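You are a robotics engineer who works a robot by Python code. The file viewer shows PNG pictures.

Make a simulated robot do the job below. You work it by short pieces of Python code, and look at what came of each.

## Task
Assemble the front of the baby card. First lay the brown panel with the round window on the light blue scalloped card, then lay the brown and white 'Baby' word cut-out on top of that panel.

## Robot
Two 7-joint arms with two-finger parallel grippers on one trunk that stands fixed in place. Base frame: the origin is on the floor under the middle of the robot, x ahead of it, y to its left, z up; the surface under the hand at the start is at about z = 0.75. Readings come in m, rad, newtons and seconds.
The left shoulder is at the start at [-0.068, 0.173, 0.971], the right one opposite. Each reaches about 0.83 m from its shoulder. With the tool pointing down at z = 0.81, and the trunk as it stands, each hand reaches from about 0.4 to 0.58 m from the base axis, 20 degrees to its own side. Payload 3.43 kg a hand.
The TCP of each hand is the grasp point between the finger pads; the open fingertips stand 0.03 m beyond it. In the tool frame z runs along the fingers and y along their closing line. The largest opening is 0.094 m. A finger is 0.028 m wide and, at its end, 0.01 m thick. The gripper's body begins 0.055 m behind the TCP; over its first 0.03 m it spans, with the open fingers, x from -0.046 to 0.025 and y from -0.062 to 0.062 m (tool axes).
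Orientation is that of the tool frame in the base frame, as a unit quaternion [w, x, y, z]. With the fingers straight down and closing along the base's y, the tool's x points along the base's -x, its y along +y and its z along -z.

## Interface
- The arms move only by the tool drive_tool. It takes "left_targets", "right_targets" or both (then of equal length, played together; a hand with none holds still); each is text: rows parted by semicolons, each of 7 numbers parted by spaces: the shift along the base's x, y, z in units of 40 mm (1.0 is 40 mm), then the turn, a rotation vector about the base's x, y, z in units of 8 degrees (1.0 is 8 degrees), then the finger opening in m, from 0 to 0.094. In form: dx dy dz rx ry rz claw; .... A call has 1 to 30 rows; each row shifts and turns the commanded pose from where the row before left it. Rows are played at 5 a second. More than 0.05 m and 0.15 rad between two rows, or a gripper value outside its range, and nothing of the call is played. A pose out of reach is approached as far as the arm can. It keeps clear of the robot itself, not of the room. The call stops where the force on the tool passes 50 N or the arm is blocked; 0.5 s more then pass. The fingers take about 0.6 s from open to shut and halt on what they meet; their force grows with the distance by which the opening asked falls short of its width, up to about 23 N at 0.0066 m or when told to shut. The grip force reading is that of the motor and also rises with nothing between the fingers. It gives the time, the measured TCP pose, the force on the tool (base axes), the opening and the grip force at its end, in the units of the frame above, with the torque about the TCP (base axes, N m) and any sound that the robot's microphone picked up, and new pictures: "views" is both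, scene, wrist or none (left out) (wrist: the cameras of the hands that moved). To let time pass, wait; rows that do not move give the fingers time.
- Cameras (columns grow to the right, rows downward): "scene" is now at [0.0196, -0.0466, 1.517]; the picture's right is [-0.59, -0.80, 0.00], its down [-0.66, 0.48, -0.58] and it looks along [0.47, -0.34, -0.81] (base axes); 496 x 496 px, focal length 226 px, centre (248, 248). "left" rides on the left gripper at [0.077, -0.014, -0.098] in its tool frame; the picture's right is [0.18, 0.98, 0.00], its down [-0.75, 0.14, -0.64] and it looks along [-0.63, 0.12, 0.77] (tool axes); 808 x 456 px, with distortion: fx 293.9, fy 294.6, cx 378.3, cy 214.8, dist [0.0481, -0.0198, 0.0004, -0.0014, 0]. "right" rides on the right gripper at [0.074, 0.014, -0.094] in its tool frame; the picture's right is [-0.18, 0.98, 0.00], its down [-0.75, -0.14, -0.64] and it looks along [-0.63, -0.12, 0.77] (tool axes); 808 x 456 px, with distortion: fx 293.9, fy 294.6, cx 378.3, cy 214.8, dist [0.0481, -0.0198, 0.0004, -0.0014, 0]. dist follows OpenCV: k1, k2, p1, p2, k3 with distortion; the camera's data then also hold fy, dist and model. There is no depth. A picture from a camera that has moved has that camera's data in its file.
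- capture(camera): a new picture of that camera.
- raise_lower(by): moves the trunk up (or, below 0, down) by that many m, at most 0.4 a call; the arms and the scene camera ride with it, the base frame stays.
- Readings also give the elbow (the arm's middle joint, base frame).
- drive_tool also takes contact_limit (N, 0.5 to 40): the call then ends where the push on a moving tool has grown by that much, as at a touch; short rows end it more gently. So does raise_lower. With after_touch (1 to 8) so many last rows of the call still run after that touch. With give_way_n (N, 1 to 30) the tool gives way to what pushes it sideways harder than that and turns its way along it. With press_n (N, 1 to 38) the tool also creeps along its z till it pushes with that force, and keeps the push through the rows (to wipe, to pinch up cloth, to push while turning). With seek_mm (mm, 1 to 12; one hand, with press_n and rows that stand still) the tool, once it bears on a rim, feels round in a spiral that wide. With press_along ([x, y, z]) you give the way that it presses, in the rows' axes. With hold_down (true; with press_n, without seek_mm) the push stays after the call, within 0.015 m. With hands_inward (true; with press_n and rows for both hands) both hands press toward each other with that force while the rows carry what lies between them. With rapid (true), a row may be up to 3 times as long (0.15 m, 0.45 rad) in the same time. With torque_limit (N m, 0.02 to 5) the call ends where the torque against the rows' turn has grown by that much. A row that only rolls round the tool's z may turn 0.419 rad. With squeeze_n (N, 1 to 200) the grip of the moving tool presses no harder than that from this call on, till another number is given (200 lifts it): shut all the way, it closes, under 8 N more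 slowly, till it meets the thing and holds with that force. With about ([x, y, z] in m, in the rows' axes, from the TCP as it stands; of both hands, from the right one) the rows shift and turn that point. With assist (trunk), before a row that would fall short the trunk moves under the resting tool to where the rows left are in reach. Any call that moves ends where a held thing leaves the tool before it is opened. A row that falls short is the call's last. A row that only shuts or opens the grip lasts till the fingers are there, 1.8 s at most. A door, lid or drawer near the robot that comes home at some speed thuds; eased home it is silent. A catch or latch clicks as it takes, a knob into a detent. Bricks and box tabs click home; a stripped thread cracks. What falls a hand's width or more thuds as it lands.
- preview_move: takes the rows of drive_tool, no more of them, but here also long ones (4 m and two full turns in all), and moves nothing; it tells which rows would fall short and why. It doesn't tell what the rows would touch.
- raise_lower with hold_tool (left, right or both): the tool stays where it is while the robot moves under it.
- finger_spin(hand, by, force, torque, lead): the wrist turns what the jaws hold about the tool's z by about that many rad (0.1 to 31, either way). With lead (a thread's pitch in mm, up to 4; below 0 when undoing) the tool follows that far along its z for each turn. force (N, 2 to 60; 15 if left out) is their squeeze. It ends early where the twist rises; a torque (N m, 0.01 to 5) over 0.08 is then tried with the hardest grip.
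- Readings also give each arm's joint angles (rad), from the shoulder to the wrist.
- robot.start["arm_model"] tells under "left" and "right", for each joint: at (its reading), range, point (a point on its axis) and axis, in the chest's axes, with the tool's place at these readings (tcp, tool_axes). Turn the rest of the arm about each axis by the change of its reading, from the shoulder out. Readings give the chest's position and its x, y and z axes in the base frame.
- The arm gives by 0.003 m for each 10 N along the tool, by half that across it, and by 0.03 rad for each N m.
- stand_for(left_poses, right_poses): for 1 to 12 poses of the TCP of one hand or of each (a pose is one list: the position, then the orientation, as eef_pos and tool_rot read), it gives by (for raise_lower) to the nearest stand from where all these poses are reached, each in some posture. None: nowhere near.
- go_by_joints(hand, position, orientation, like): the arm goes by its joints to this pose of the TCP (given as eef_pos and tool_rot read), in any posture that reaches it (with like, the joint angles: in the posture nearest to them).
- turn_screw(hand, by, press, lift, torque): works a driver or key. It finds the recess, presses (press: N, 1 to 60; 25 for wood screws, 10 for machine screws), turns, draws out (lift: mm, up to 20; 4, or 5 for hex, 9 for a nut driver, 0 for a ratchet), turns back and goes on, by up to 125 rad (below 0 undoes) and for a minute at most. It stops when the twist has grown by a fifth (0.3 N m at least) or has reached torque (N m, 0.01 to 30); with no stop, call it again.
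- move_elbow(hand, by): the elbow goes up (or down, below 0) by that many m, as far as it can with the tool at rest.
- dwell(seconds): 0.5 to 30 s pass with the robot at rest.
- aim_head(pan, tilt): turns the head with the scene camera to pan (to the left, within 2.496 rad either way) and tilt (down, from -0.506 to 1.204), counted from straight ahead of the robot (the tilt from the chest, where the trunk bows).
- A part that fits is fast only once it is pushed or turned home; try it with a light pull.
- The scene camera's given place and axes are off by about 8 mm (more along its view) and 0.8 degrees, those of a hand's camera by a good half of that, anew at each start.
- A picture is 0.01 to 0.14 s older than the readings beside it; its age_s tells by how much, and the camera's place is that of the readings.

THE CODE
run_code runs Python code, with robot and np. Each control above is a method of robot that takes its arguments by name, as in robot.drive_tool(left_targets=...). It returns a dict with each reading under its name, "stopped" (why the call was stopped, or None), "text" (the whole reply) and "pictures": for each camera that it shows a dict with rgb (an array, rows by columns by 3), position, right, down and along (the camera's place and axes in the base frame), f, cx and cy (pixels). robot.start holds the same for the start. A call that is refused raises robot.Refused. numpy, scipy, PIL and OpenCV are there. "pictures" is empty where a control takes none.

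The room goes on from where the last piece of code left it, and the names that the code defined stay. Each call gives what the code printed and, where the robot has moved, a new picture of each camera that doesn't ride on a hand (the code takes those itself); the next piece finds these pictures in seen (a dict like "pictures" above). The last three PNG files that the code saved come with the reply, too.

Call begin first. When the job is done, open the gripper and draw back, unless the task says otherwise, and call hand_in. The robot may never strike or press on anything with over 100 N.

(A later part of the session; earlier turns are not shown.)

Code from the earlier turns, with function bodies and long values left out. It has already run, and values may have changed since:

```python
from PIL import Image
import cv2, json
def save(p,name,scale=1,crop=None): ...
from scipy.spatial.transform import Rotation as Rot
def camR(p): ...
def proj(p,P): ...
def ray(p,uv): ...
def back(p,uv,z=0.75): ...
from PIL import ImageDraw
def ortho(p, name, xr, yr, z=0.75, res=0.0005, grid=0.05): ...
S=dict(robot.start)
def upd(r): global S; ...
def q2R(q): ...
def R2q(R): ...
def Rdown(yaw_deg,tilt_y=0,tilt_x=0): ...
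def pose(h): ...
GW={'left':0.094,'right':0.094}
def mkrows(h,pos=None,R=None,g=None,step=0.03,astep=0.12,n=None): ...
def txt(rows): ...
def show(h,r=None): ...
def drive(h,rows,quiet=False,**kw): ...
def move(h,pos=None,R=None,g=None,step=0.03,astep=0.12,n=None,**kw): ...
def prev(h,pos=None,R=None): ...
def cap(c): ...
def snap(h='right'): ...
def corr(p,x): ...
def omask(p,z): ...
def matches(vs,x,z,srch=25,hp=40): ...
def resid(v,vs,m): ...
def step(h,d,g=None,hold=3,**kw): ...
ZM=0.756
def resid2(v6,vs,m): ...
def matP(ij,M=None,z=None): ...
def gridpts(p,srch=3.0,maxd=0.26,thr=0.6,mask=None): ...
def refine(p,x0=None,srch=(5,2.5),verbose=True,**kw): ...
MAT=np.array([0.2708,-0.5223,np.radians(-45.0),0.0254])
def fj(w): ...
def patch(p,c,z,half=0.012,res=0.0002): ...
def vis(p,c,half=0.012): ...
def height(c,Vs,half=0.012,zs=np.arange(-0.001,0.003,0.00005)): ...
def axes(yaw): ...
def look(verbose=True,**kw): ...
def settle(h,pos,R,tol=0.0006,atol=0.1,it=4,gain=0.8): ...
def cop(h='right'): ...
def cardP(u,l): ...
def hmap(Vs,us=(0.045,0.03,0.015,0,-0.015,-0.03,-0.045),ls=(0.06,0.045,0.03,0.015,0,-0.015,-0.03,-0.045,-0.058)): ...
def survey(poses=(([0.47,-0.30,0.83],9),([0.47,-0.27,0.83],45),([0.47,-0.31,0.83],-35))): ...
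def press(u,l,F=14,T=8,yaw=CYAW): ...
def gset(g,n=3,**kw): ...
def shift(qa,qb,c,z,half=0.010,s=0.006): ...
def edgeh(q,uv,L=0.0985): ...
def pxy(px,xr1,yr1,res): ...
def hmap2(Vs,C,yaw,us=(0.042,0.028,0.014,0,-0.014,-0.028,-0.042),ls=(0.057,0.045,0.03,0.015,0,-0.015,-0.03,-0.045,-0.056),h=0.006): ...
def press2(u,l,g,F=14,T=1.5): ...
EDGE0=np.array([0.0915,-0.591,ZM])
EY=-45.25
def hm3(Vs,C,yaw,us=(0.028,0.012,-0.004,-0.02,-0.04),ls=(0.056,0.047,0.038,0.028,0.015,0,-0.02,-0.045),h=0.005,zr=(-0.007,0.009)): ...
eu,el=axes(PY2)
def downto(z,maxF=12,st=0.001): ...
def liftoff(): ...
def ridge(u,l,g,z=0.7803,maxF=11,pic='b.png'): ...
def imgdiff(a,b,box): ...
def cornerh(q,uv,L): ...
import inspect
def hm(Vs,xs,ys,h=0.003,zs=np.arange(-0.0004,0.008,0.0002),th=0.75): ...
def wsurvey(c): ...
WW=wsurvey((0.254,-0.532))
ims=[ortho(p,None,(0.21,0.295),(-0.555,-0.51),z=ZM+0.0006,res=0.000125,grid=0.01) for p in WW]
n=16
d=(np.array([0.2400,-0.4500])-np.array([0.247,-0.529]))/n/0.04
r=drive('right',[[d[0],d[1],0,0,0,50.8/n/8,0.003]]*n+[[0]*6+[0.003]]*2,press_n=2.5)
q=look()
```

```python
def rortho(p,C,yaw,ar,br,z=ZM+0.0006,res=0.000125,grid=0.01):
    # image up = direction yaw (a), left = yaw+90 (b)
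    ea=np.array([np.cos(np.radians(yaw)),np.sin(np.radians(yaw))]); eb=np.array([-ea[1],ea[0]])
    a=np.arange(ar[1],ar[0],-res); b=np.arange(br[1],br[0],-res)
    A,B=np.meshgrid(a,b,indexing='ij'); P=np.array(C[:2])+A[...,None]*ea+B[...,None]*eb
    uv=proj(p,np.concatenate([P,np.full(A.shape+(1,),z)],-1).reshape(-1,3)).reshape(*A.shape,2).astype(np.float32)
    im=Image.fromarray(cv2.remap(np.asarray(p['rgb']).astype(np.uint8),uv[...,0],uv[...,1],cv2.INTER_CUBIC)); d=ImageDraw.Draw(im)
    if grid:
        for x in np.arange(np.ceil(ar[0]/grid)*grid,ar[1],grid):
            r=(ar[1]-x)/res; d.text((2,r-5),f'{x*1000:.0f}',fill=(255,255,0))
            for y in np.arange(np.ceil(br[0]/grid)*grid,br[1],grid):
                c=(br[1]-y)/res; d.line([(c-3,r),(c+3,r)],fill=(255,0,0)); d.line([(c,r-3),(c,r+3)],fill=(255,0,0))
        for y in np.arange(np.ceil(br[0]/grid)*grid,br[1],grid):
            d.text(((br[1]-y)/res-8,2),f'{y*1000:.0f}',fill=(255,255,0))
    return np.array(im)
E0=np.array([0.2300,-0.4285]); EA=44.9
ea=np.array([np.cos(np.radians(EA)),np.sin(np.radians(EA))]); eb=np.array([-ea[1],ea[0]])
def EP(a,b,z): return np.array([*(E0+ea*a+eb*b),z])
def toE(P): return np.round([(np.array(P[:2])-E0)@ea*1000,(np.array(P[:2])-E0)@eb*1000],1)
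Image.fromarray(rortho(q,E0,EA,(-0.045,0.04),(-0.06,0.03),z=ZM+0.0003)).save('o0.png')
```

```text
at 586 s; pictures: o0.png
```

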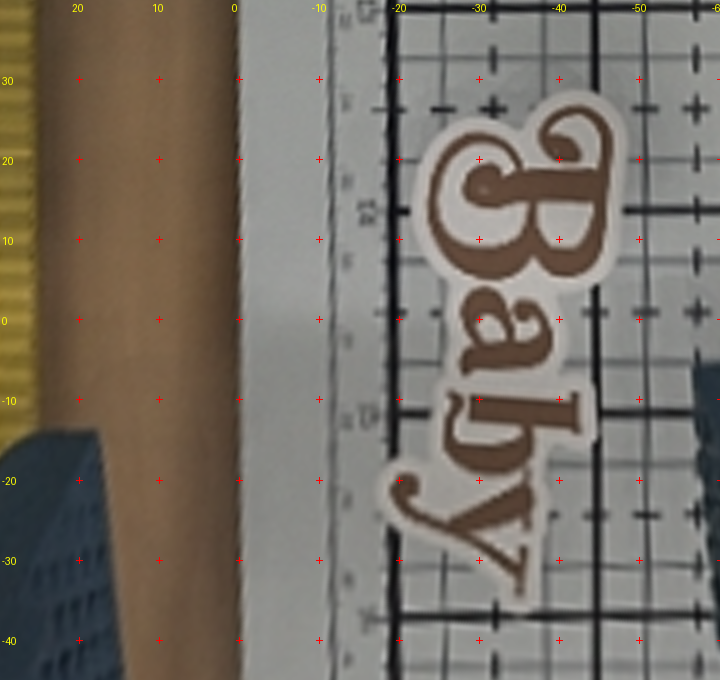

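```python
T=EP(0.015,-0.0368,0.797)
move('right',T+[0,0,0.012],Rdown(-141),g=0.013,quiet=True)
settle('right',T,Rdown(-141))
q1=look(); print(toE(q1['vp']))
for i in range(14):
    step('right',[0,0,-0.001],hold=1,quiet=True)
    print(toE(S['right_eef_pos']),S['right_eef_pos'][2],S['right_contact_force'])
    if S['right_contact_force'][2]>3.5 : break
step('right',[0,0,0],hold=3)
q2=look(); print(toE(q2['vp']))
Image.fromarray(np.hstack([rortho(p,E0,EA,(-0.03,0.04),(-0.06,0.005)) for p in (q1,q2)])).save('o0.png')
```

```text
right t 590.0 pos [ 0.2676 -0.4438  0.7975] ypr [-1.41e+02 -1.00e-01 -1.00e-01] F [0.5, 0.8, -0.3] T [-0.01, 0.01, 0.0] w 0.0135 gf 0.1 stopped None
21 med px 0.04 [  9.1  -0.6 -14.5   7.9   2.3  -9.8]
visual tcp [ 0.2672 -0.4433  0.7979] tip [ 0.2672 -0.4432  0.7676] [-1.4093e+02  1.2000e-01 -8.0000e-02]
[ 15.9 -36.8]
[ 16.2 -37.3] 0.7962 [0.1, 0.0, -0.6]
[ 15.3 -38. ] 0.7961 [0.5, -0.5, 0.8]
[ 15.9 -37.3] 0.7953 [0.1, -0.1, 0.7]
[ 16.4 -36.8] 0.7936 [-0.1, -0.1, -0.3]
[ 16.3 -37.5] 0.7939 [0.5, -0.5, 0.3]
[ 16.3 -38.2] 0.793 [0.6, 0.3, -0.1]
[ 15.1 -37.6] 0.7915 [-0.7, 0.5, 0.9]
[ 14.8 -38.6] 0.7911 [0.4, 0.1, 0.1]
[ 16.1 -37.1] 0.7885 [0.4, 0.1, -0.8]
[ 15.9 -39.1] 0.7877 [-0.1, 0.0, 0.1]
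[ 15.6 -37. ] 0.7868 [-0.3, 0.2, 0.4]
[ 15.3 -38.7] 0.7857 [-0.6, 0.6, -0.1]
[ 15.3 -38.4] 0.7857 [1.2, -1.5, 1.8]
[ 15.2 -38.2] 0.7857 [-0.1, -0.8, 4.4]
right t 597.9 pos [ 0.2677 -0.4448  0.7857] ypr [-141.    0.    0.] F [-0.6, -0.4, 5.1] T [-0.02, -0.06, -0.02] w 0.0133 gf 0.2 stopped None
18 med px 0.05 [  8.7  -0.9 -14.1   7.7   2.2  -9. ]
visual tcp [ 0.2667 -0.4443  0.7857] tip [ 0.2668 -0.4443  0.7554] [-1.4097e+02  1.9000e-01  8.0000e-02]
[ 14.9 -37.1]
at 598 s; pictures: scene, o0.png
```

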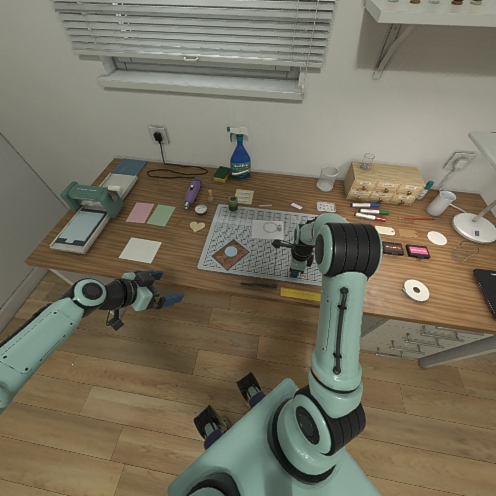

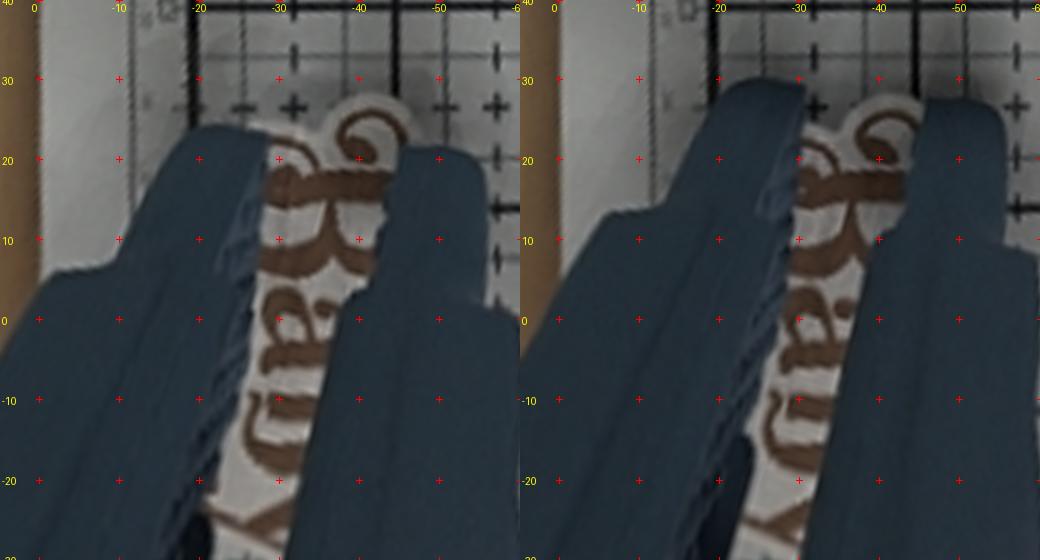

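```python
A=[np.array(Image.fromarray(np.asarray(p['rgb']).astype(np.uint8)).crop((330,100,440,210)).resize((770,770),Image.LANCZOS)) for p in (q1,q2)]
A=[np.clip(a.astype(float)*1.9,0,255).astype(np.uint8) for a in A]
Image.fromarray(np.hstack(A)).save('o1.png')
for a,b in ((25,-40),(22,-40),(17,-36),(20,-33),(8,-35),(0,-33),(-11,-31)):
    print(a,b,shift(q1,q2,EP(a/1000,b/1000,0),ZM+0.0005,half=0.0025,s=0.003))
```

```text
25 -40 [-0.2  -0.    0.97]
22 -40 [-0.   -0.    0.98]
17 -36 [-0.   -0.2   0.98]
20 -33 [-0.   -0.2   0.94]
8 -35 [ 0.2  -0.    0.99]
0 -33 [-0.   -0.    0.98]
-11 -31 [-0.   -0.    0.96]
at 598 s; pictures: o1.png
```

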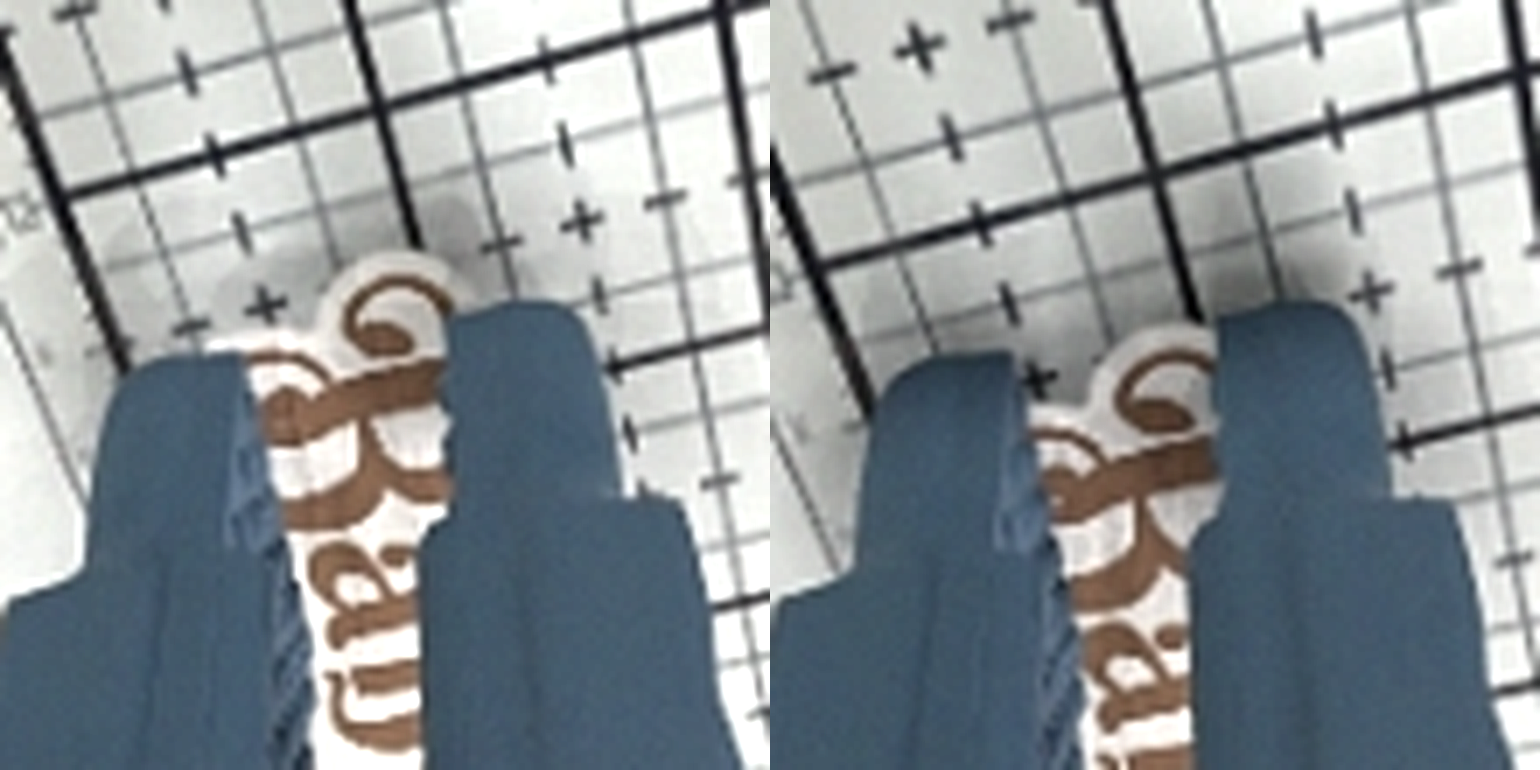

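```python
Q=[q2]
for i in range(4):
    step('right',[0,0,0.0025],hold=2)
    Q.append(look(False))
    print([tuple(shift(q2,Q[-1],EP(a/1000,b/1000,0),ZM+0.0005,half=0.0025,s=0.004)) for a,b in ((25,-40),(17,-36),(0,-33))])
Image.fromarray(np.hstack([rortho(p,E0,EA,(-0.02,0.035),(-0.056,-0.016)) for p in Q])).save('o0.png')
```

```text
right t 598.6 pos [ 0.2678 -0.4448  0.7857] ypr [-1.41e+02 -1.00e-01 -1.00e-01] F [0.1, -1.1, 0.0] T [-0.01, -0.03, 0.01] w 0.0133 gf 1.3 stopped None
[(np.float64(-0.0), np.float64(-0.0), np.float64(1.0)), (np.float64(-0.0), np.float64(-0.0), np.float64(1.0)), (np.float64(-0.0), np.float64(-0.0), np.float64(1.0))]
right t 599.7 pos [ 0.2672 -0.4439  0.7884] ypr [-1.41e+02 -1.00e-01 -0.00e+00] F [0.2, 0.2, 0.0] T [-0.04, 0.01, -0.04] w 0.014 gf 3.6 stopped None
[(np.float64(-1.6), np.float64(-0.0), np.float64(0.92)), (np.float64(-1.0), np.float64(-0.2), np.float64(0.96)), (np.float64(-1.0), np.float64(0.2), np.float64(0.97))]
right t 601.3 pos [ 0.2665 -0.4438  0.7904] ypr [-1.41e+02 -1.00e-01 -0.00e+00] F [-0.8, 0.6, 0.3] T [-0.06, -0.02, -0.07] w 0.0137 gf 3.3 stopped None
[(np.float64(-2.4), np.float64(-0.8), np.float64(0.93)), (np.float64(-2.2), np.float64(-1.0), np.float64(0.95)), (np.float64(-2.0), np.float64(-0.6), np.float64(0.96))]
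right t 602.6 pos [ 0.2668 -0.4437  0.7939] ypr [-1.41e+02 -1.00e-01 -0.00e+00] F [0.6, -0.3, 0.5] T [-0.06, 0.04, -0.04] w 0.0137 gf 3.8 stopped None
[(np.float64(-4.0), np.float64(-1.6), np.float64(0.94)), (np.float64(-3.8), np.float64(-2.0), np.float64(0.95)), (np.float64(-4.0), np.float64(-1.8), np.float64(0.97))]
at 603 s; pictures: scene, o0.png
```

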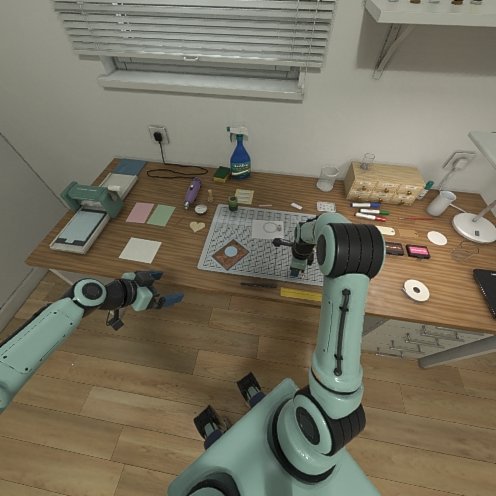

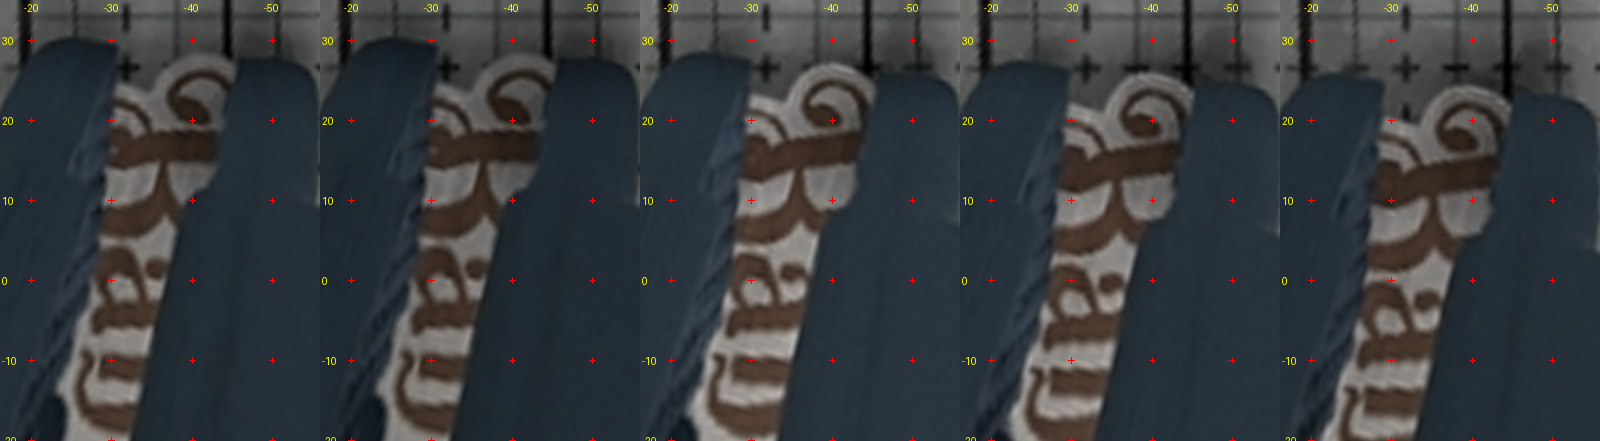

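```python
q3=Q[-1]
A=[np.array(Image.fromarray(np.asarray(p['rgb']).astype(np.uint8)).crop((320,110,460,260)).resize((770,825),Image.LANCZOS)) for p in (q2,q3)]
A=[np.clip(a.astype(float)*1.7,0,255).astype(np.uint8) for a in A]
Image.fromarray(np.hstack(A)).save('o1.png')
pl=snap('left'); save(pl,'l.png',2)
print(pose('left')[0], S['right_joint angles'])
```

```text
[ 0.3999 -0.0211  0.9313] [0.145, 0.33, -0.559, 1.841, -0.003, 0.672, 1.787]
at 605 s; pictures: o1.png, l.png
```

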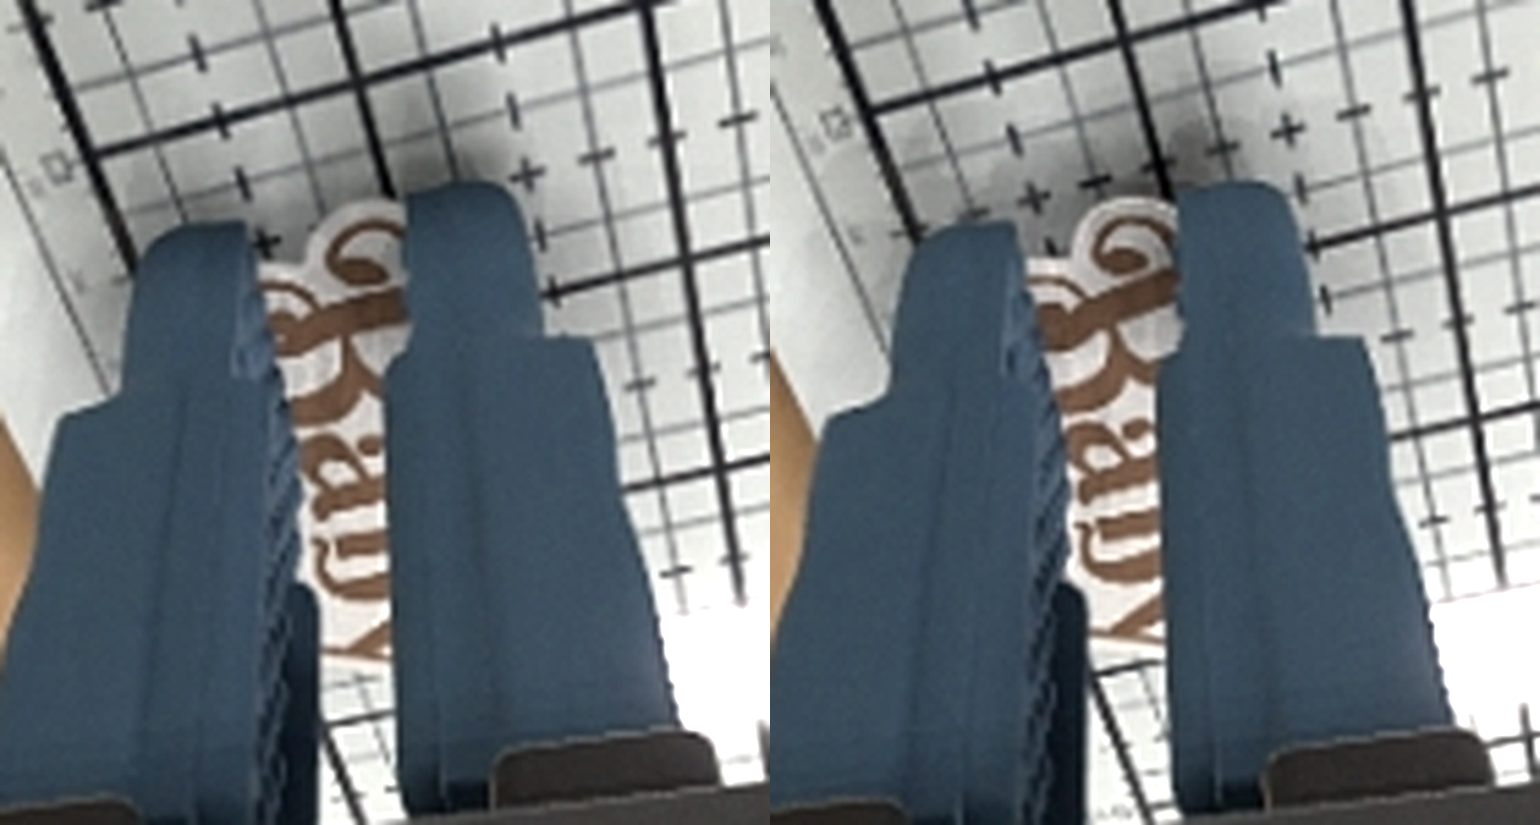

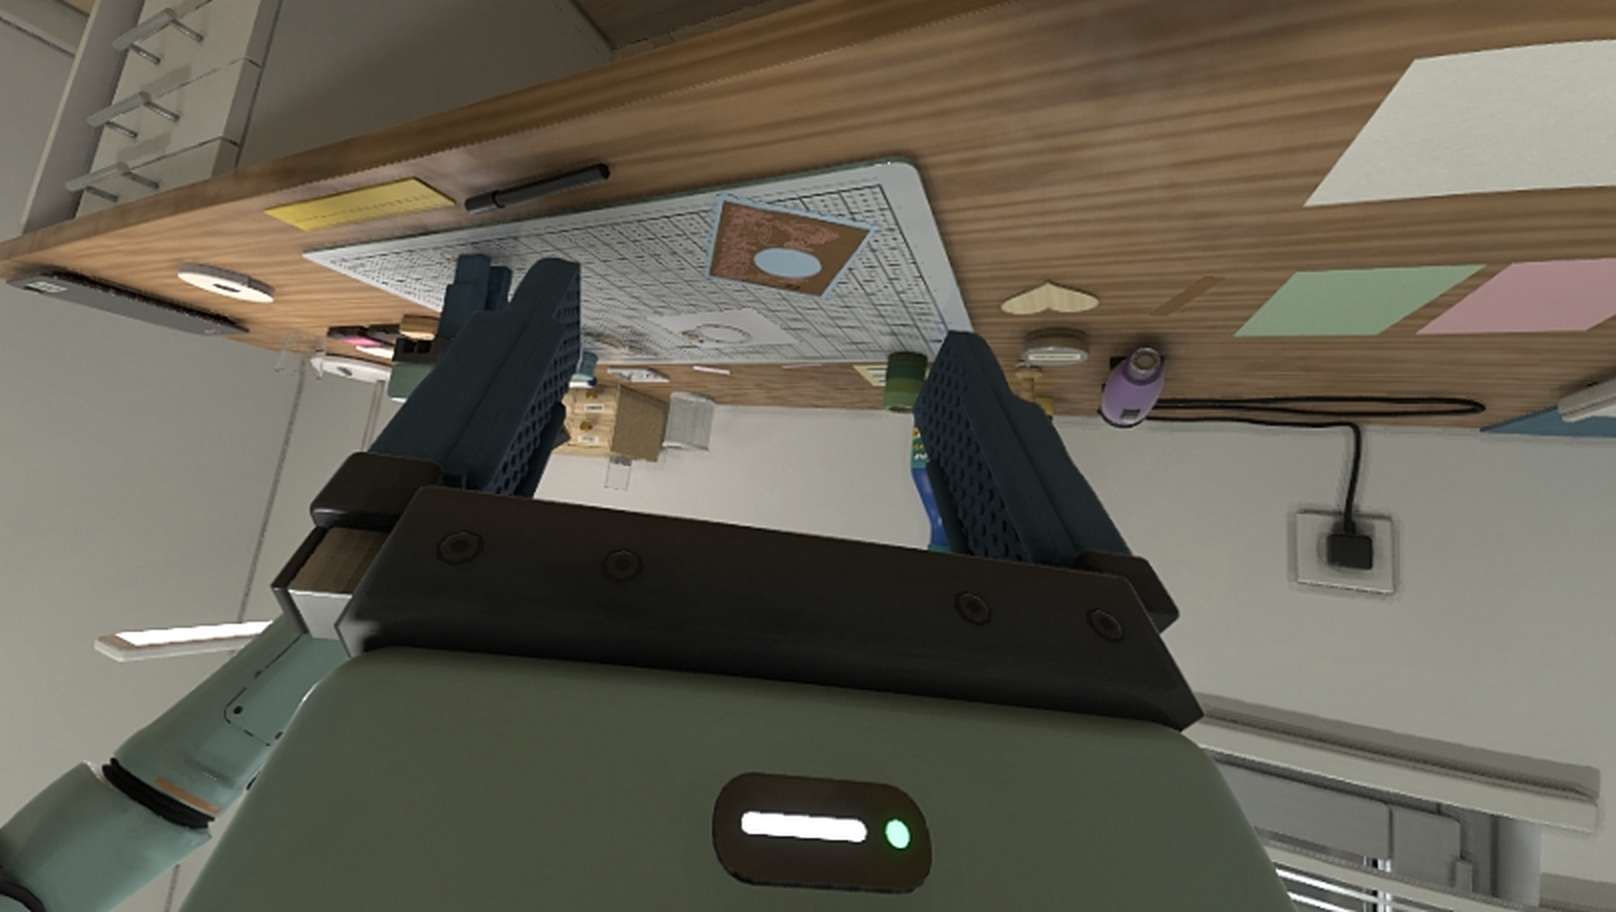

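```python
downto(0.7872,maxF=1.5,st=0.002)
Q=[look(False)]
for g in (0.017,0.021,0.026,0.032,0.040):
    gset(g,2); Q.append(look(False))
Image.fromarray(np.hstack([rortho(p,E0,EA,(-0.04,0.035),(-0.058,-0.014),res=0.00016) for p in Q])).save('o0.png')
```

```text
right t 609.8 pos [ 0.2673 -0.4437  0.7872] ypr [-1.41e+02 -1.00e-01 -0.00e+00] F [0.0, 0.8, -0.5] T [-0.06, 0.0, 0.0] w 0.0137 gf 3.8 stopped None
right t 611.0 pos [ 0.2673 -0.4438  0.7873] ypr [-1.41e+02 -3.00e-01 -1.00e-01] F [0.0, -0.1, 0.2] T [-0.06, 0.03, -0.06] w 0.0162 gf 0.1 stopped None
right t 612.4 pos [ 0.2672 -0.4441  0.7873] ypr [-141.2    0.     0. ] F [-0.3, 0.3, -0.4] T [-0.09, 0.01, -0.04] w 0.0214 gf 0.1 stopped None
right t 613.9 pos [ 0.267  -0.4441  0.7872] ypr [-141.3   -0.2    0.2] F [-1.0, 0.2, 0.5] T [-0.06, 0.01, -0.03] w 0.0263 gf 0.3 stopped None
right t 615.3 pos [ 0.267  -0.4441  0.7872] ypr [-1.412e+02 -3.000e-01  1.000e-01] F [-0.4, -0.3, -1.1] T [-0.06, 0.01, 0.0] w 0.0322 gf 0.1 stopped None
right t 617.1 pos [ 0.2672 -0.4437  0.788 ] ypr [-1.414e+02  1.000e-01  0.000e+00] F [0.4, 0.4, -0.1] T [-0.07, 0.02, -0.07] w 0.0402 gf 0.0 stopped None
at 617 s; pictures: scene, o0.png
```

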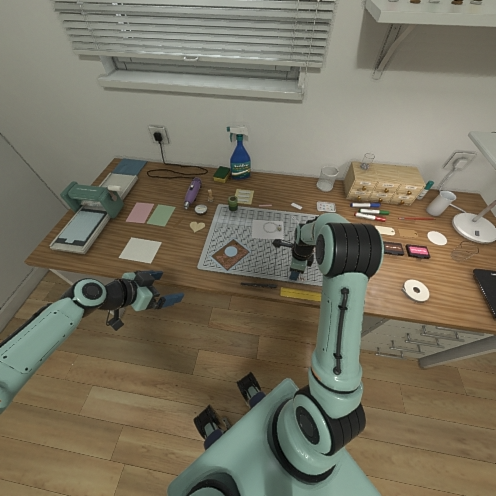

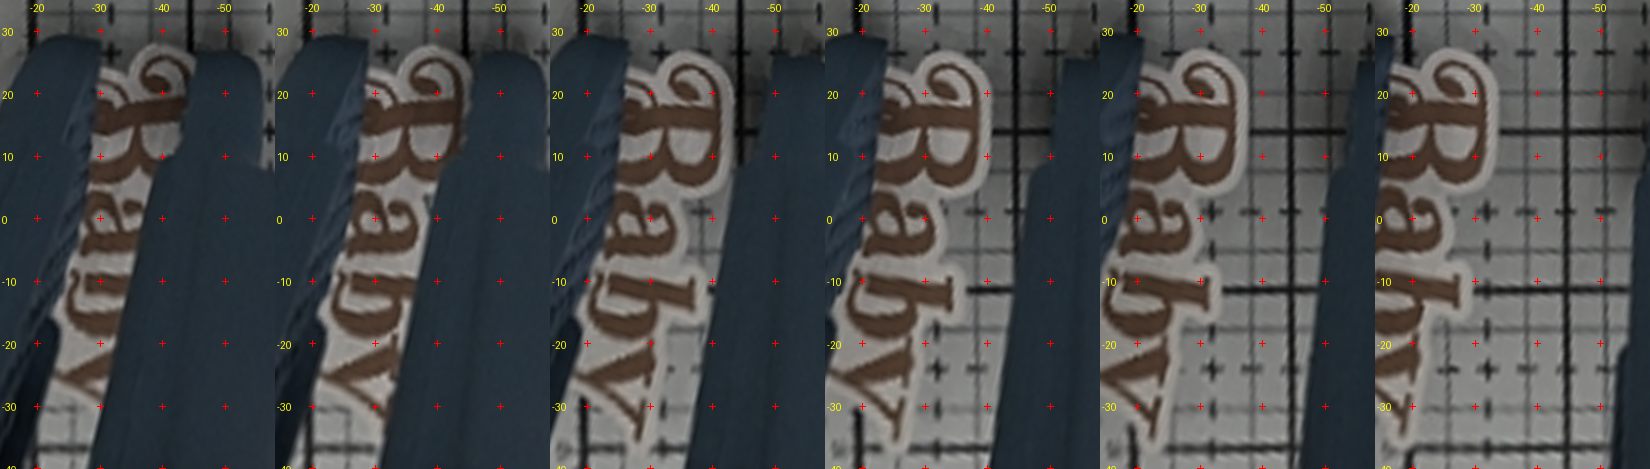

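```python
Q=[look(False)]
for i in range(3):
    step('right',[0,0,0.003],hold=2)
    Q.append(look(False))
    print([tuple(float(v) for v in shift(Q[0],Q[-1],EP(a/1000,b/1000,0),ZM+0.0005,half=0.0025,s=0.005)) for a,b in ((23,-27),(16,-25),(0,-21))])
Image.fromarray(np.hstack([rortho(p,E0,EA,(-0.04,0.035),(-0.04,0.008),res=0.000125) for p in Q])).save('o0.png')
```

```text
right t 620.8 pos [ 0.2669 -0.4438  0.7899] ypr [-1.414e+02  1.000e-01  0.000e+00] F [0.5, -0.2, 0.4] T [-0.08, -0.03, -0.03] w 0.0402 gf 0.1 stopped None
[(-1.2, -0.2, 0.99), (-1.4, -0.2, 1.0), (-1.6, -0.4, 0.99)]
right t 622.3 pos [ 0.2669 -0.4439  0.7942] ypr [-1.414e+02  1.000e-01  0.000e+00] F [0.7, 0.6, 1.2] T [-0.07, -0.02, -0.01] w 0.0402 gf 0.1 stopped None
[(-2.8, -0.6, 0.99), (-3.0, -0.8, 0.99), (-3.6, -1.2, 0.99)]
right t 623.7 pos [ 0.2684 -0.4443  0.7963] ypr [-1.414e+02  1.000e-01  0.000e+00] F [-0.4, -0.4, -0.6] T [-0.05, 0.01, -0.05] w 0.0402 gf 0.1 stopped None
[(-4.2, -1.4, 0.98), (-4.8, -1.6, 0.99), (-5.0, -2.2, 0.64)]
at 624 s; pictures: scene, o0.png
```

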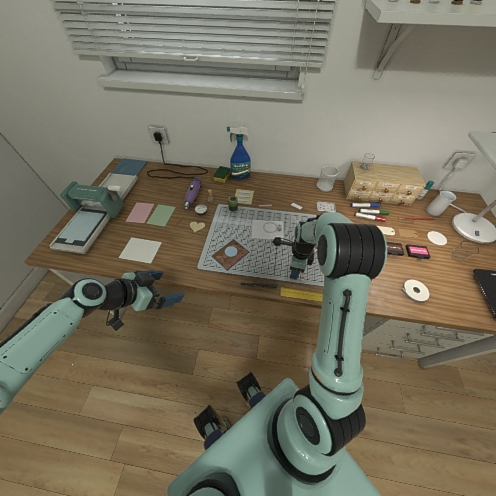

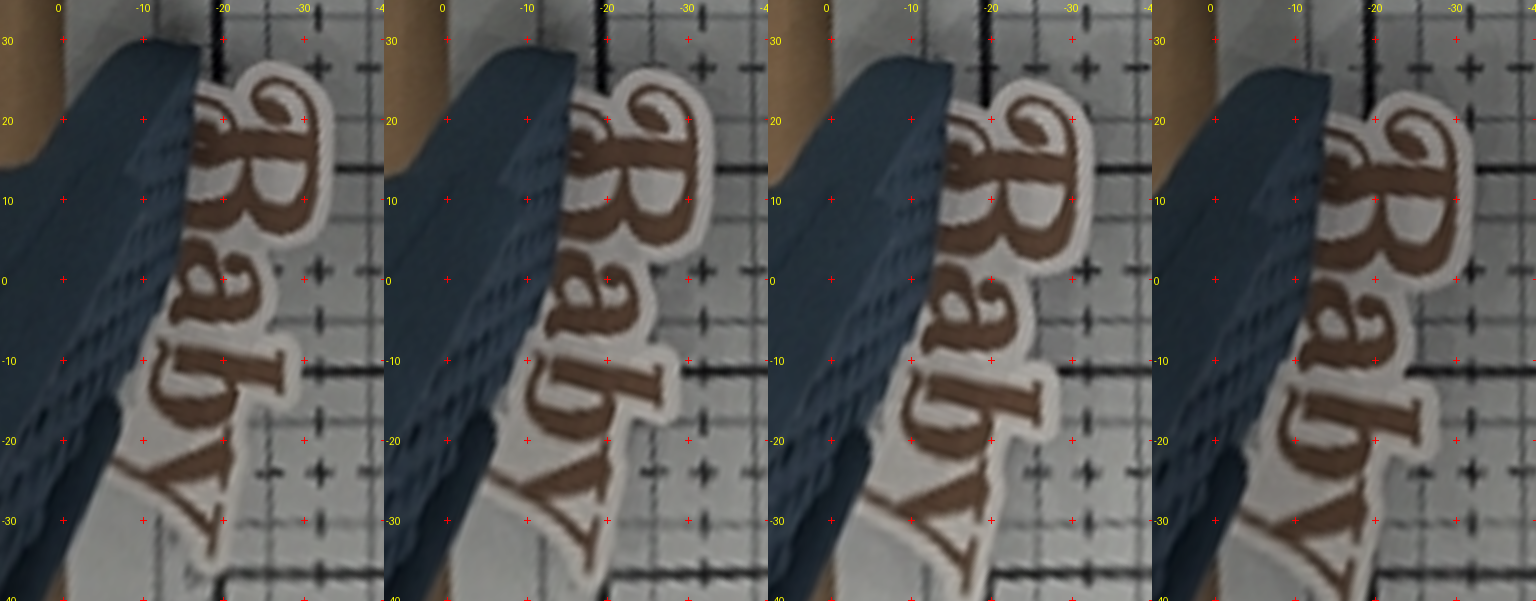

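```python
move('right',np.array(S['right_eef_pos'])+np.array([*(eb*-0.022),0]),step=0.006)
downto(0.7862,maxF=1.5,st=0.002)
Q=[look(False)]
for i in range(2):
    step('right',[*(np.array([np.cos(np.radians(38.6)),np.sin(np.radians(38.6))])*0.004),0],hold=2)
    Q.append(look(False))
Image.fromarray(np.hstack([rortho(p,E0,EA,(-0.04,0.045),(-0.065,-0.01),res=0.000125) for p in Q])).save('o0.png')
```

```text
right t 627.5 pos [ 0.2819 -0.4591  0.7957] ypr [-1.414e+02  1.000e-01  0.000e+00] F [0.2, 0.1, 0.1] T [-0.07, 0.02, -0.04] w 0.0402 gf 0.1 stopped None
right t 631.7 pos [ 0.2819 -0.4604  0.786 ] ypr [-1.414e+02  1.000e-01  0.000e+00] F [1.1, 0.1, 0.7] T [-0.07, 0.02, -0.01] w 0.0402 gf 0.3 stopped None
right t 633.2 pos [ 0.2863 -0.4579  0.7876] ypr [-1.414e+02  1.000e-01  0.000e+00] F [-1.4, -0.5, 0.4] T [-0.05, 0.04, 0.0] w 0.0402 gf 0.0 stopped None
right t 634.7 pos [ 0.2898 -0.4543  0.7879] ypr [-1.414e+02  1.000e-01  0.000e+00] F [0.2, 0.0, 1.1] T [-0.07, 0.02, -0.03] w 0.0402 gf 0.0 stopped None
at 635 s; pictures: scene, o0.png
```

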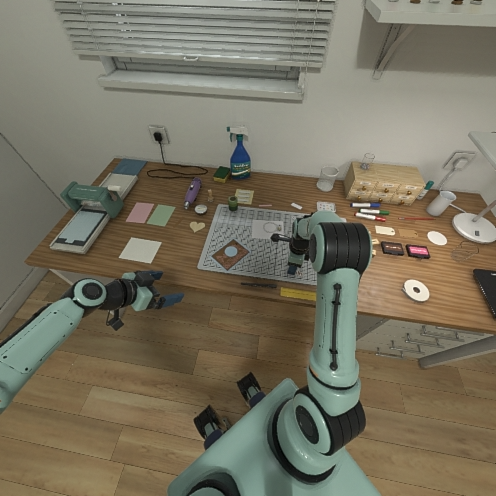

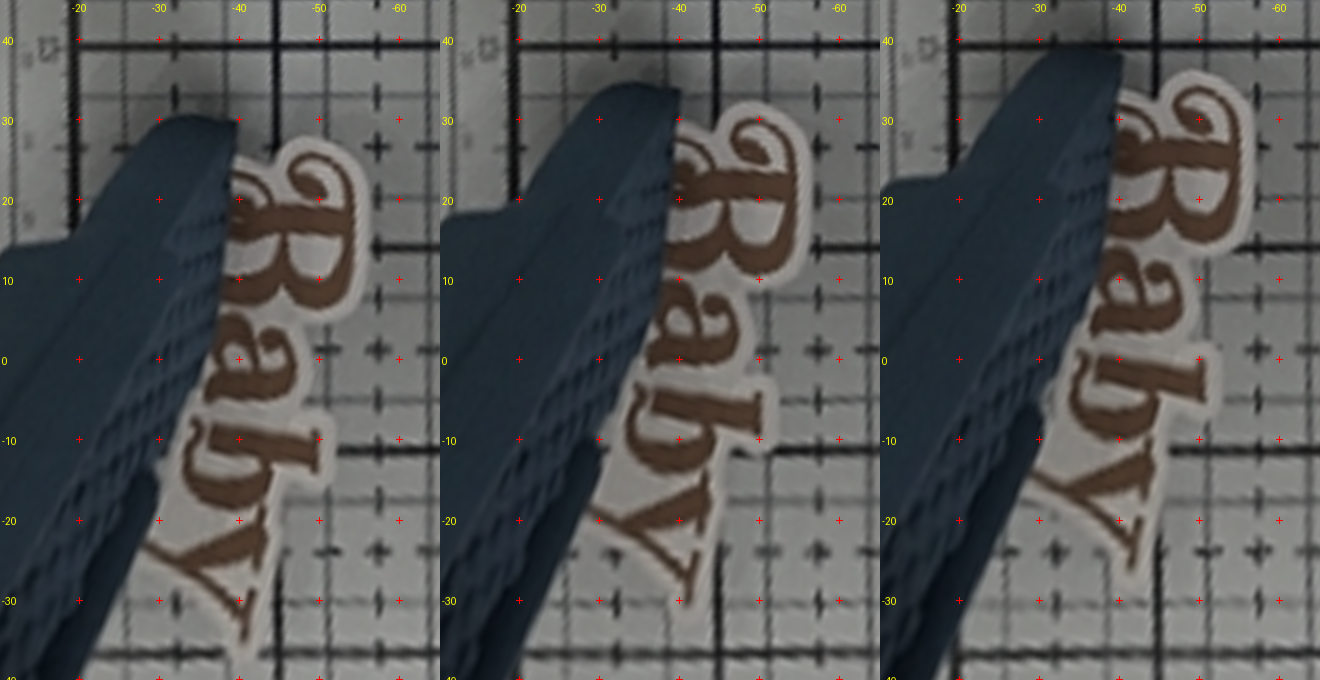

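```python
am=robot.start['arm_model']
for h in('left','right'):
    print(h, json.dumps(am[h])[:1500])
print(S['left_joint angles'],S['right_joint angles'])
ql=Q[-1]
def inTool(q,P): return np.round(q['vR'].inv().apply(P-q['vp'])*1000,1)
for nm,(a,b) in dict(ytip=(-28.5,-41.5),Btl=(36,-49),Btop=(23,-57),btop=(-2,-52.7),ydesc=(-14,-29),ymid=(-15,-38)).items():
    print(nm,inTool(ql,EP(a/1000,b/1000,ZM+0.0006)))
```

```text
left {"at": [-0.69778, 0.52953, -0.02199, 1.25489, -0.36617, 1.4556, 0.71], "range": [[-2.25147, 2.25147], [-1.46608, 2.05949], [-2.56563, 2.56563], [0.03491, 2.56563], [-2.86234, 2.86234], [-2.00713, 2.00713], [-3.00197, 3.00197]], "point": [[0.03, 0.1192, -0.1485], [0.03, 0.1734, 0.0], [0.0674, 0.1726, 0.0892], [0.1788, 0.1465, 0.287], [0.257, 0.092, 0.3223], [0.4112, -0.039, 0.3244], [0.4227, -0.039, 0.2554]], "axis": [[0.0, 0.3429, 0.9394], [0.6425, 0.7198, -0.2627], [-0.3871, 0.009, -0.922], [0.6278, 0.7349, -0.2564], [-0.7621, 0.6473, -0.0107], [0.6428, 0.7586, 0.1067], [-0.1643, 0.0005, 0.9864]], "slides": [false, false, false, false, false, false, false], "tcp": [0.4449, -0.0391, 0.1222], "tool_axes": [[-0.9864, -0.0003, -0.1643], [-0.0002, 1.0, -0.0006], [0.1643, -0.0005, -0.9864]]}
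right {"at": [0.16511, 0.01623, 0.05515, 1.51407, -0.32917, 1.40796, -0.11868], "range": [[-2.25147, 2.25147], [-1.46608, 2.05949], [-2.56563, 2.56563], [0.03491, 2.56563], [-2.86234, 2.86234], [-2.00713, 2.00713], [-3.00197, 3.00197]], "point": [[0.03, -0.1192, -0.1485], [0.03, -0.1734, 0.0], [0.0315, -0.2068, 0.0908], [0.0704, -0.2883, 0.3007], [0.1636, -0.3114, 0.334], [0.3645, -0.3351, 0.3341], [0.376, -0.3351, 0.2651]], "axis": [[0.0, 0.3429, -0.9394], [0.1644, 0.9266, 0.3382], [0.016, -0.3454, 0.9384], [0.1098, 0.9334, 0.3417], [0.9931, -0.117, 0.0004], [0.117, 0.9929, 0.0195], [0.1637, 0.0001, -0.9865]], "slides": [false, false, false, false, false, false, false], "tcp": [0.3981, -0.3351, 0.1319], "tool_axes": [[-0.9865, 0.0001, -0.1637], [0.0001, 1.0, 0.0001], [0.1637, 0.0001, -0.9865]]}
[0.237, 0.501, 0.689, 1.712, -0.056, 0.654, -1.131] [0.176, 0.401, -0.538, 1.737, 0.045, 0.709, 1.763]
ytip [-55.4 -12.7  31.8]
Btl [  9.5 -12.2  32.1]
Btop [-2.6 -2.9 32. ]
btop [-27.9  -4.4  31.9]
ydesc [-42.4 -26.7  31.8]
ymid [-42.4 -17.6  31.8]
at 635 s; pictures: none, as the robot has not moved
```

```python
def RRh(phi,p):
    f,p=np.radians(phi),np.radians(p)
    x=np.array([np.cos(p)*np.cos(f),np.cos(p)*np.sin(f),-np.sin(p)]); z=np.array([-np.sin(p)*np.cos(f),-np.sin(p)*np.sin(f),-np.cos(p)])
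    return Rot.from_matrix(np.stack([x,np.cross(z,x),z],1))
def RLh(RR,s):
    M=RR.as_matrix(); z=M[:,0]; y=s*M[:,2]
    return Rot.from_matrix(np.stack([np.cross(y,z),y,z],1))
H=np.array([0.37,-0.38,0.86]); PHI=-75; PP=25
RR=RRh(PHI,PP)
P0,Ra=pose('right')
rows=[[0,0,(0.86-P0[2])/0.04,0,0,0,0.04],[(H[0]-P0[0])/0.04,(H[1]-P0[1])/0.04,0,0,0,120/8,0.04],[0,0,0,0,0,126.4/8,0.04],[0,0,0,*(np.degrees((RR*RRh(PHI,0).inv()).as_rotvec())/8),0.04]]
print(robot.preview_move(right_targets=txt(rows))['text'])
for s in(1,-1):
    RLt=RLh(RR,s); PLt=H+RR.apply([-0.090,-0.016,0.029])
    print(s,np.round(PLt,3),np.round(RLt.as_matrix()[:,0],2),np.degrees((RLt*pose('left')[1].inv()).magnitude()))
    prev('left',PLt,RLt)
```

```text
every row is in reach
1 [ 0.361 -0.285  0.872] [-0.97 -0.26  0.  ] 95.00187473032578
every row is in reach
-1 [ 0.361 -0.285  0.872] [0.97 0.26 0.  ] 89.68135442959725
every row is in reach
at 637 s; pictures: scene
```

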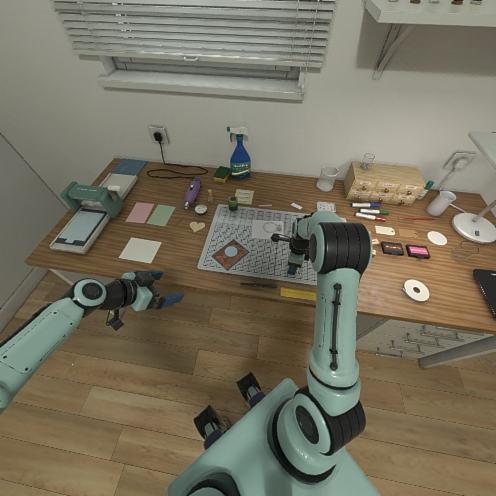

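```python
move('right',np.array(S['right_eef_pos'])+[0,0,0.028],step=0.005)
qa=snap()
move('right',[0.33,-0.43,0.816],Rdown(-20),step=0.01,astep=0.09)
move('right',[0.35,-0.40,0.816],Rdown(105),step=0.01,astep=0.09)
qb=snap()
A=[np.array(Image.fromarray(np.asarray(p['rgb']).astype(np.uint8)).crop((300,100,480,260)).resize((720,640),Image.LANCZOS)) for p in (qa,qb)]
Image.fromarray(np.hstack(A)).save('o1.png'); print(S['right_joint angles'])
```

```text
right t 641.4 pos [ 0.2883 -0.4533  0.8155] ypr [-141.4    0.2    0.2] F [-0.1, -1.1, 0.0] T [-0.05, 0.01, -0.03] w 0.0402 gf 0.1 stopped None
right t 646.9 pos [ 0.3297 -0.4313  0.8148] ypr [-19.9  -0.3  -0.4] F [0.4, -0.1, -0.1] T [0.0, 0.01, 0.02] w 0.0402 gf 0.0 stopped None
right t 652.4 pos [ 0.35   -0.3969  0.8161] ypr [105.4  -0.2  -0. ] F [-0.2, 0.2, -0.2] T [0.0, -0.01, -0.01] w 0.0402 gf 0.1 stopped None
[0.604, 0.4, 0.271, 1.63, -0.475, 0.888, -1.979]
at 653 s; pictures: scene, o1.png
```

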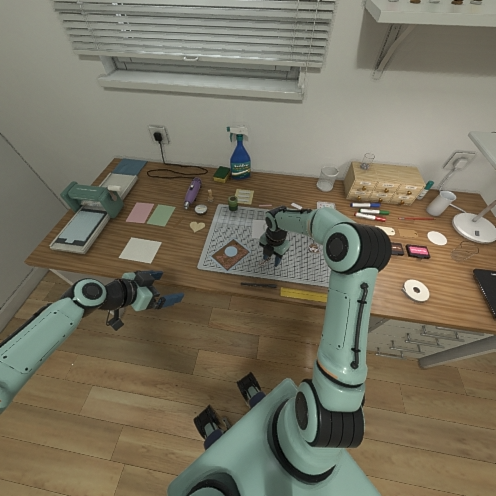

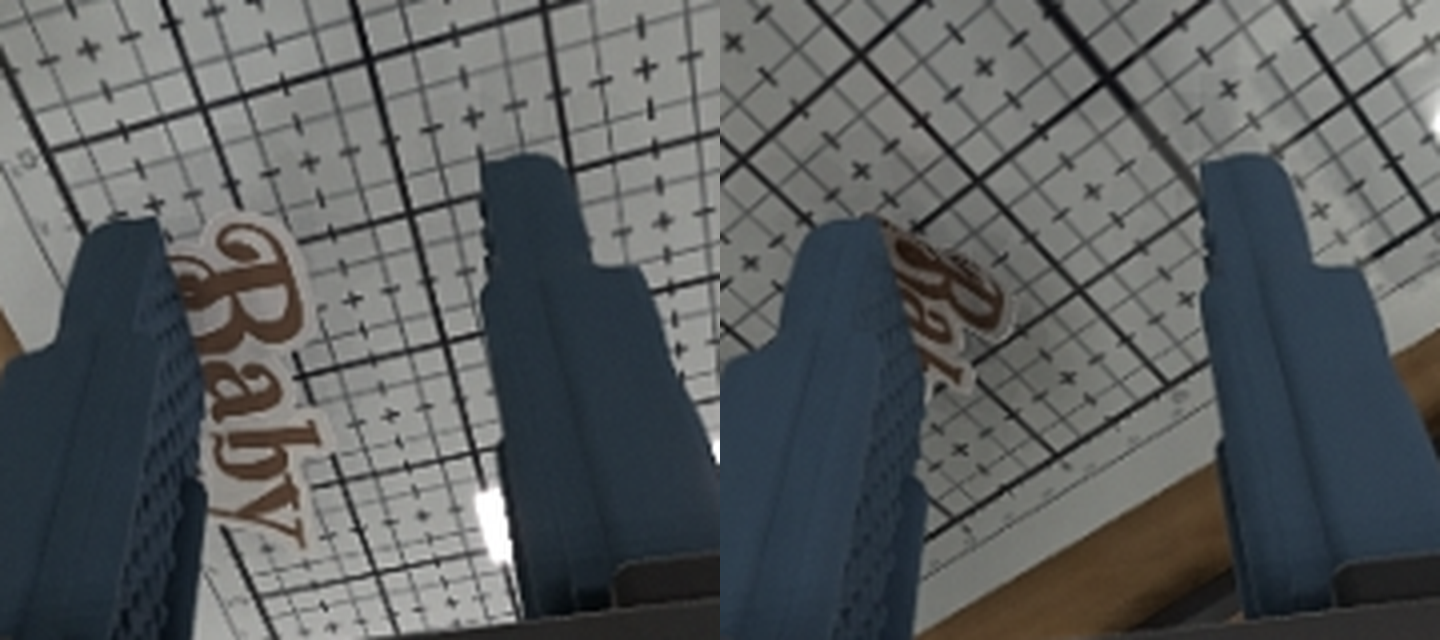

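```python
qb=snap(); pl=snap('left')
uv=proj(pl,np.array([S['right_eef_pos']])+[0,0,-0.04])[0]; print(uv)
a=Image.fromarray(np.asarray(pl['rgb']).astype(np.uint8)).crop((int(uv[0])-60,int(uv[1])-50,int(uv[0])+60,int(uv[1])+50)).resize((768,640),Image.LANCZOS).rotate(180)
b=Image.fromarray(np.asarray(qb['rgb']).astype(np.uint8)).crop((300,100,480,260)).resize((720,640),Image.LANCZOS)
Image.fromarray(np.hstack([np.array(a),np.array(b)])).save('o1.png')
```

```text
[290.19668791 139.8396227 ]
at 655 s; pictures: o1.png
```

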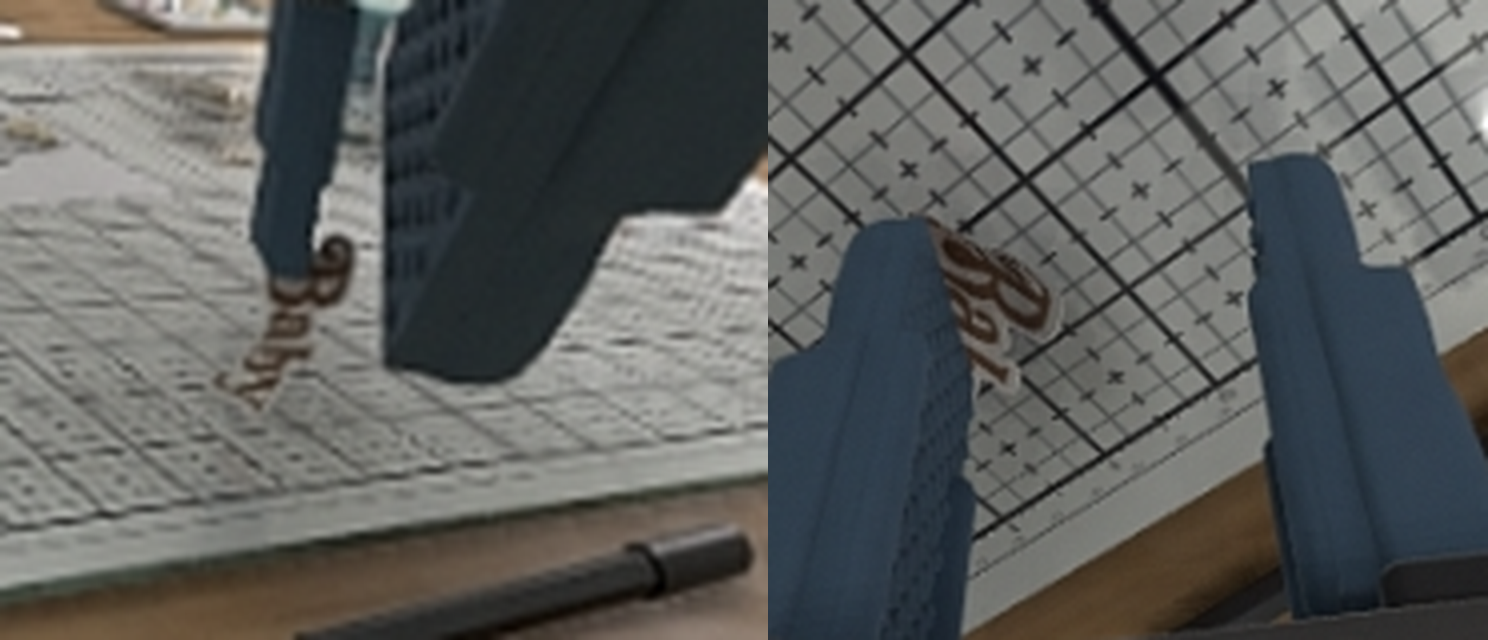

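```python
def RLp(phi,p):
    f,p=np.radians(phi),np.radians(p)
    z=np.array([np.cos(p)*np.cos(f),np.cos(p)*np.sin(f),-np.sin(p)]); x=np.array([np.sin(p)*np.cos(f),np.sin(p)*np.sin(f),np.cos(p)])
    return Rot.from_matrix(np.stack([x,np.cross(z,x),z],1))
RL1=RLp(-75,10)
PW=np.array([0.36,-0.40,0.84])
PL1=PW-RL1.apply([0,0,0.14]); print(PL1)
P0,Ra=pose('left')
Rmid=RLp(-75,20)
for sgn in (1,-1):
    Rm=Rmid*Rot.from_euler('z',sgn*90,degrees=True)
    rv1=np.degrees((Rm*Ra.inv()).as_rotvec()); rv2=np.degrees((Rmid*Rm.inv()).as_rotvec()); rv3=np.degrees((RL1*Rmid.inv()).as_rotvec())
    Pm=np.array([0.33,-0.12,0.93])
    rows=[[*((Pm-P0)/0.04),*(rv1/8),0.094],[0,0,0,*(rv2/8),0.05],[*((PL1-Pm)/0.04),*(rv3/8),0.05],[*(RL1.apply([0,0,0.12])/0.04),0,0,0,0.05]]
    print(sgn,np.round(Rm.as_matrix()[:,0],2),robot.preview_move(left_targets=txt(rows))['text'])
```

```text
[ 0.32431582 -0.26682483  0.86431074]
1 [-0.97 -0.26  0.  ] every row is in reach
-1 [0.97 0.26 0.  ] every row is in reach
at 657 s; pictures: scene
```

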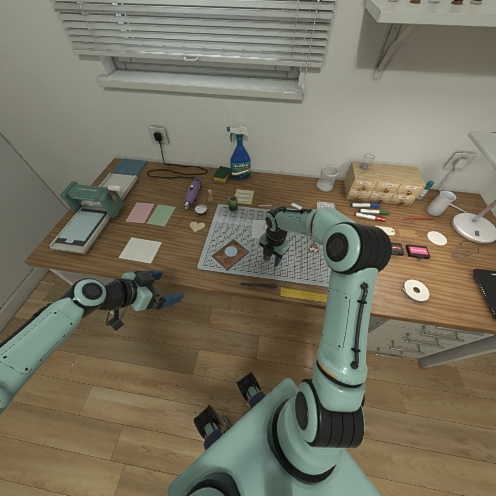

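```python
Rm=Rmid*Rot.from_euler('z',90,degrees=True)
move('left',Pm,Rm,g=0.094); print(S['left_joint angles'])
move('left',Pm,Rmid,g=0.07); print(S['left_joint angles'])
move('left',PL1,RL1,g=0.07); print(S['left_joint angles'],S['left_elbow'])
step('left',[0,0,0],hold=1,quiet=True)
pl=snap('left'); save(pl,'l.png',2)
```

```text
left t 660.8 pos [ 0.3298 -0.1199  0.9286] ypr [ 14.8  -0.1 -69.8] F [0.0, 0.0, 0.8] T [0.01, -0.01, -0.05] w 0.0937 gf 0.2 stopped None
[0.541, 0.85, 1.192, 2.121, 0.852, -0.054, -0.576]
left t 664.0 pos [ 0.3294 -0.1193  0.9297] ypr [105.3  69.9   0.5] F [0.0, 0.1, 0.0] T [0.0, 0.02, 0.01] w 0.0697 gf 0.1 stopped None
[0.623, 1.082, 1.395, 2.119, 1.393, -0.298, 0.328]
left t 665.6 pos [ 0.3253 -0.2664  0.8659] ypr [105.1  79.7   0.2] F [0.5, -0.8, 0.9] T [0.02, 0.04, -0.01] w 0.0697 gf 0.0 stopped None
[0.312, 1.674, 1.37, 1.868, 0.667, -0.438, 0.578] [0.2324, 0.2234, 0.8564]
at 666 s; pictures: scene, l.png
```

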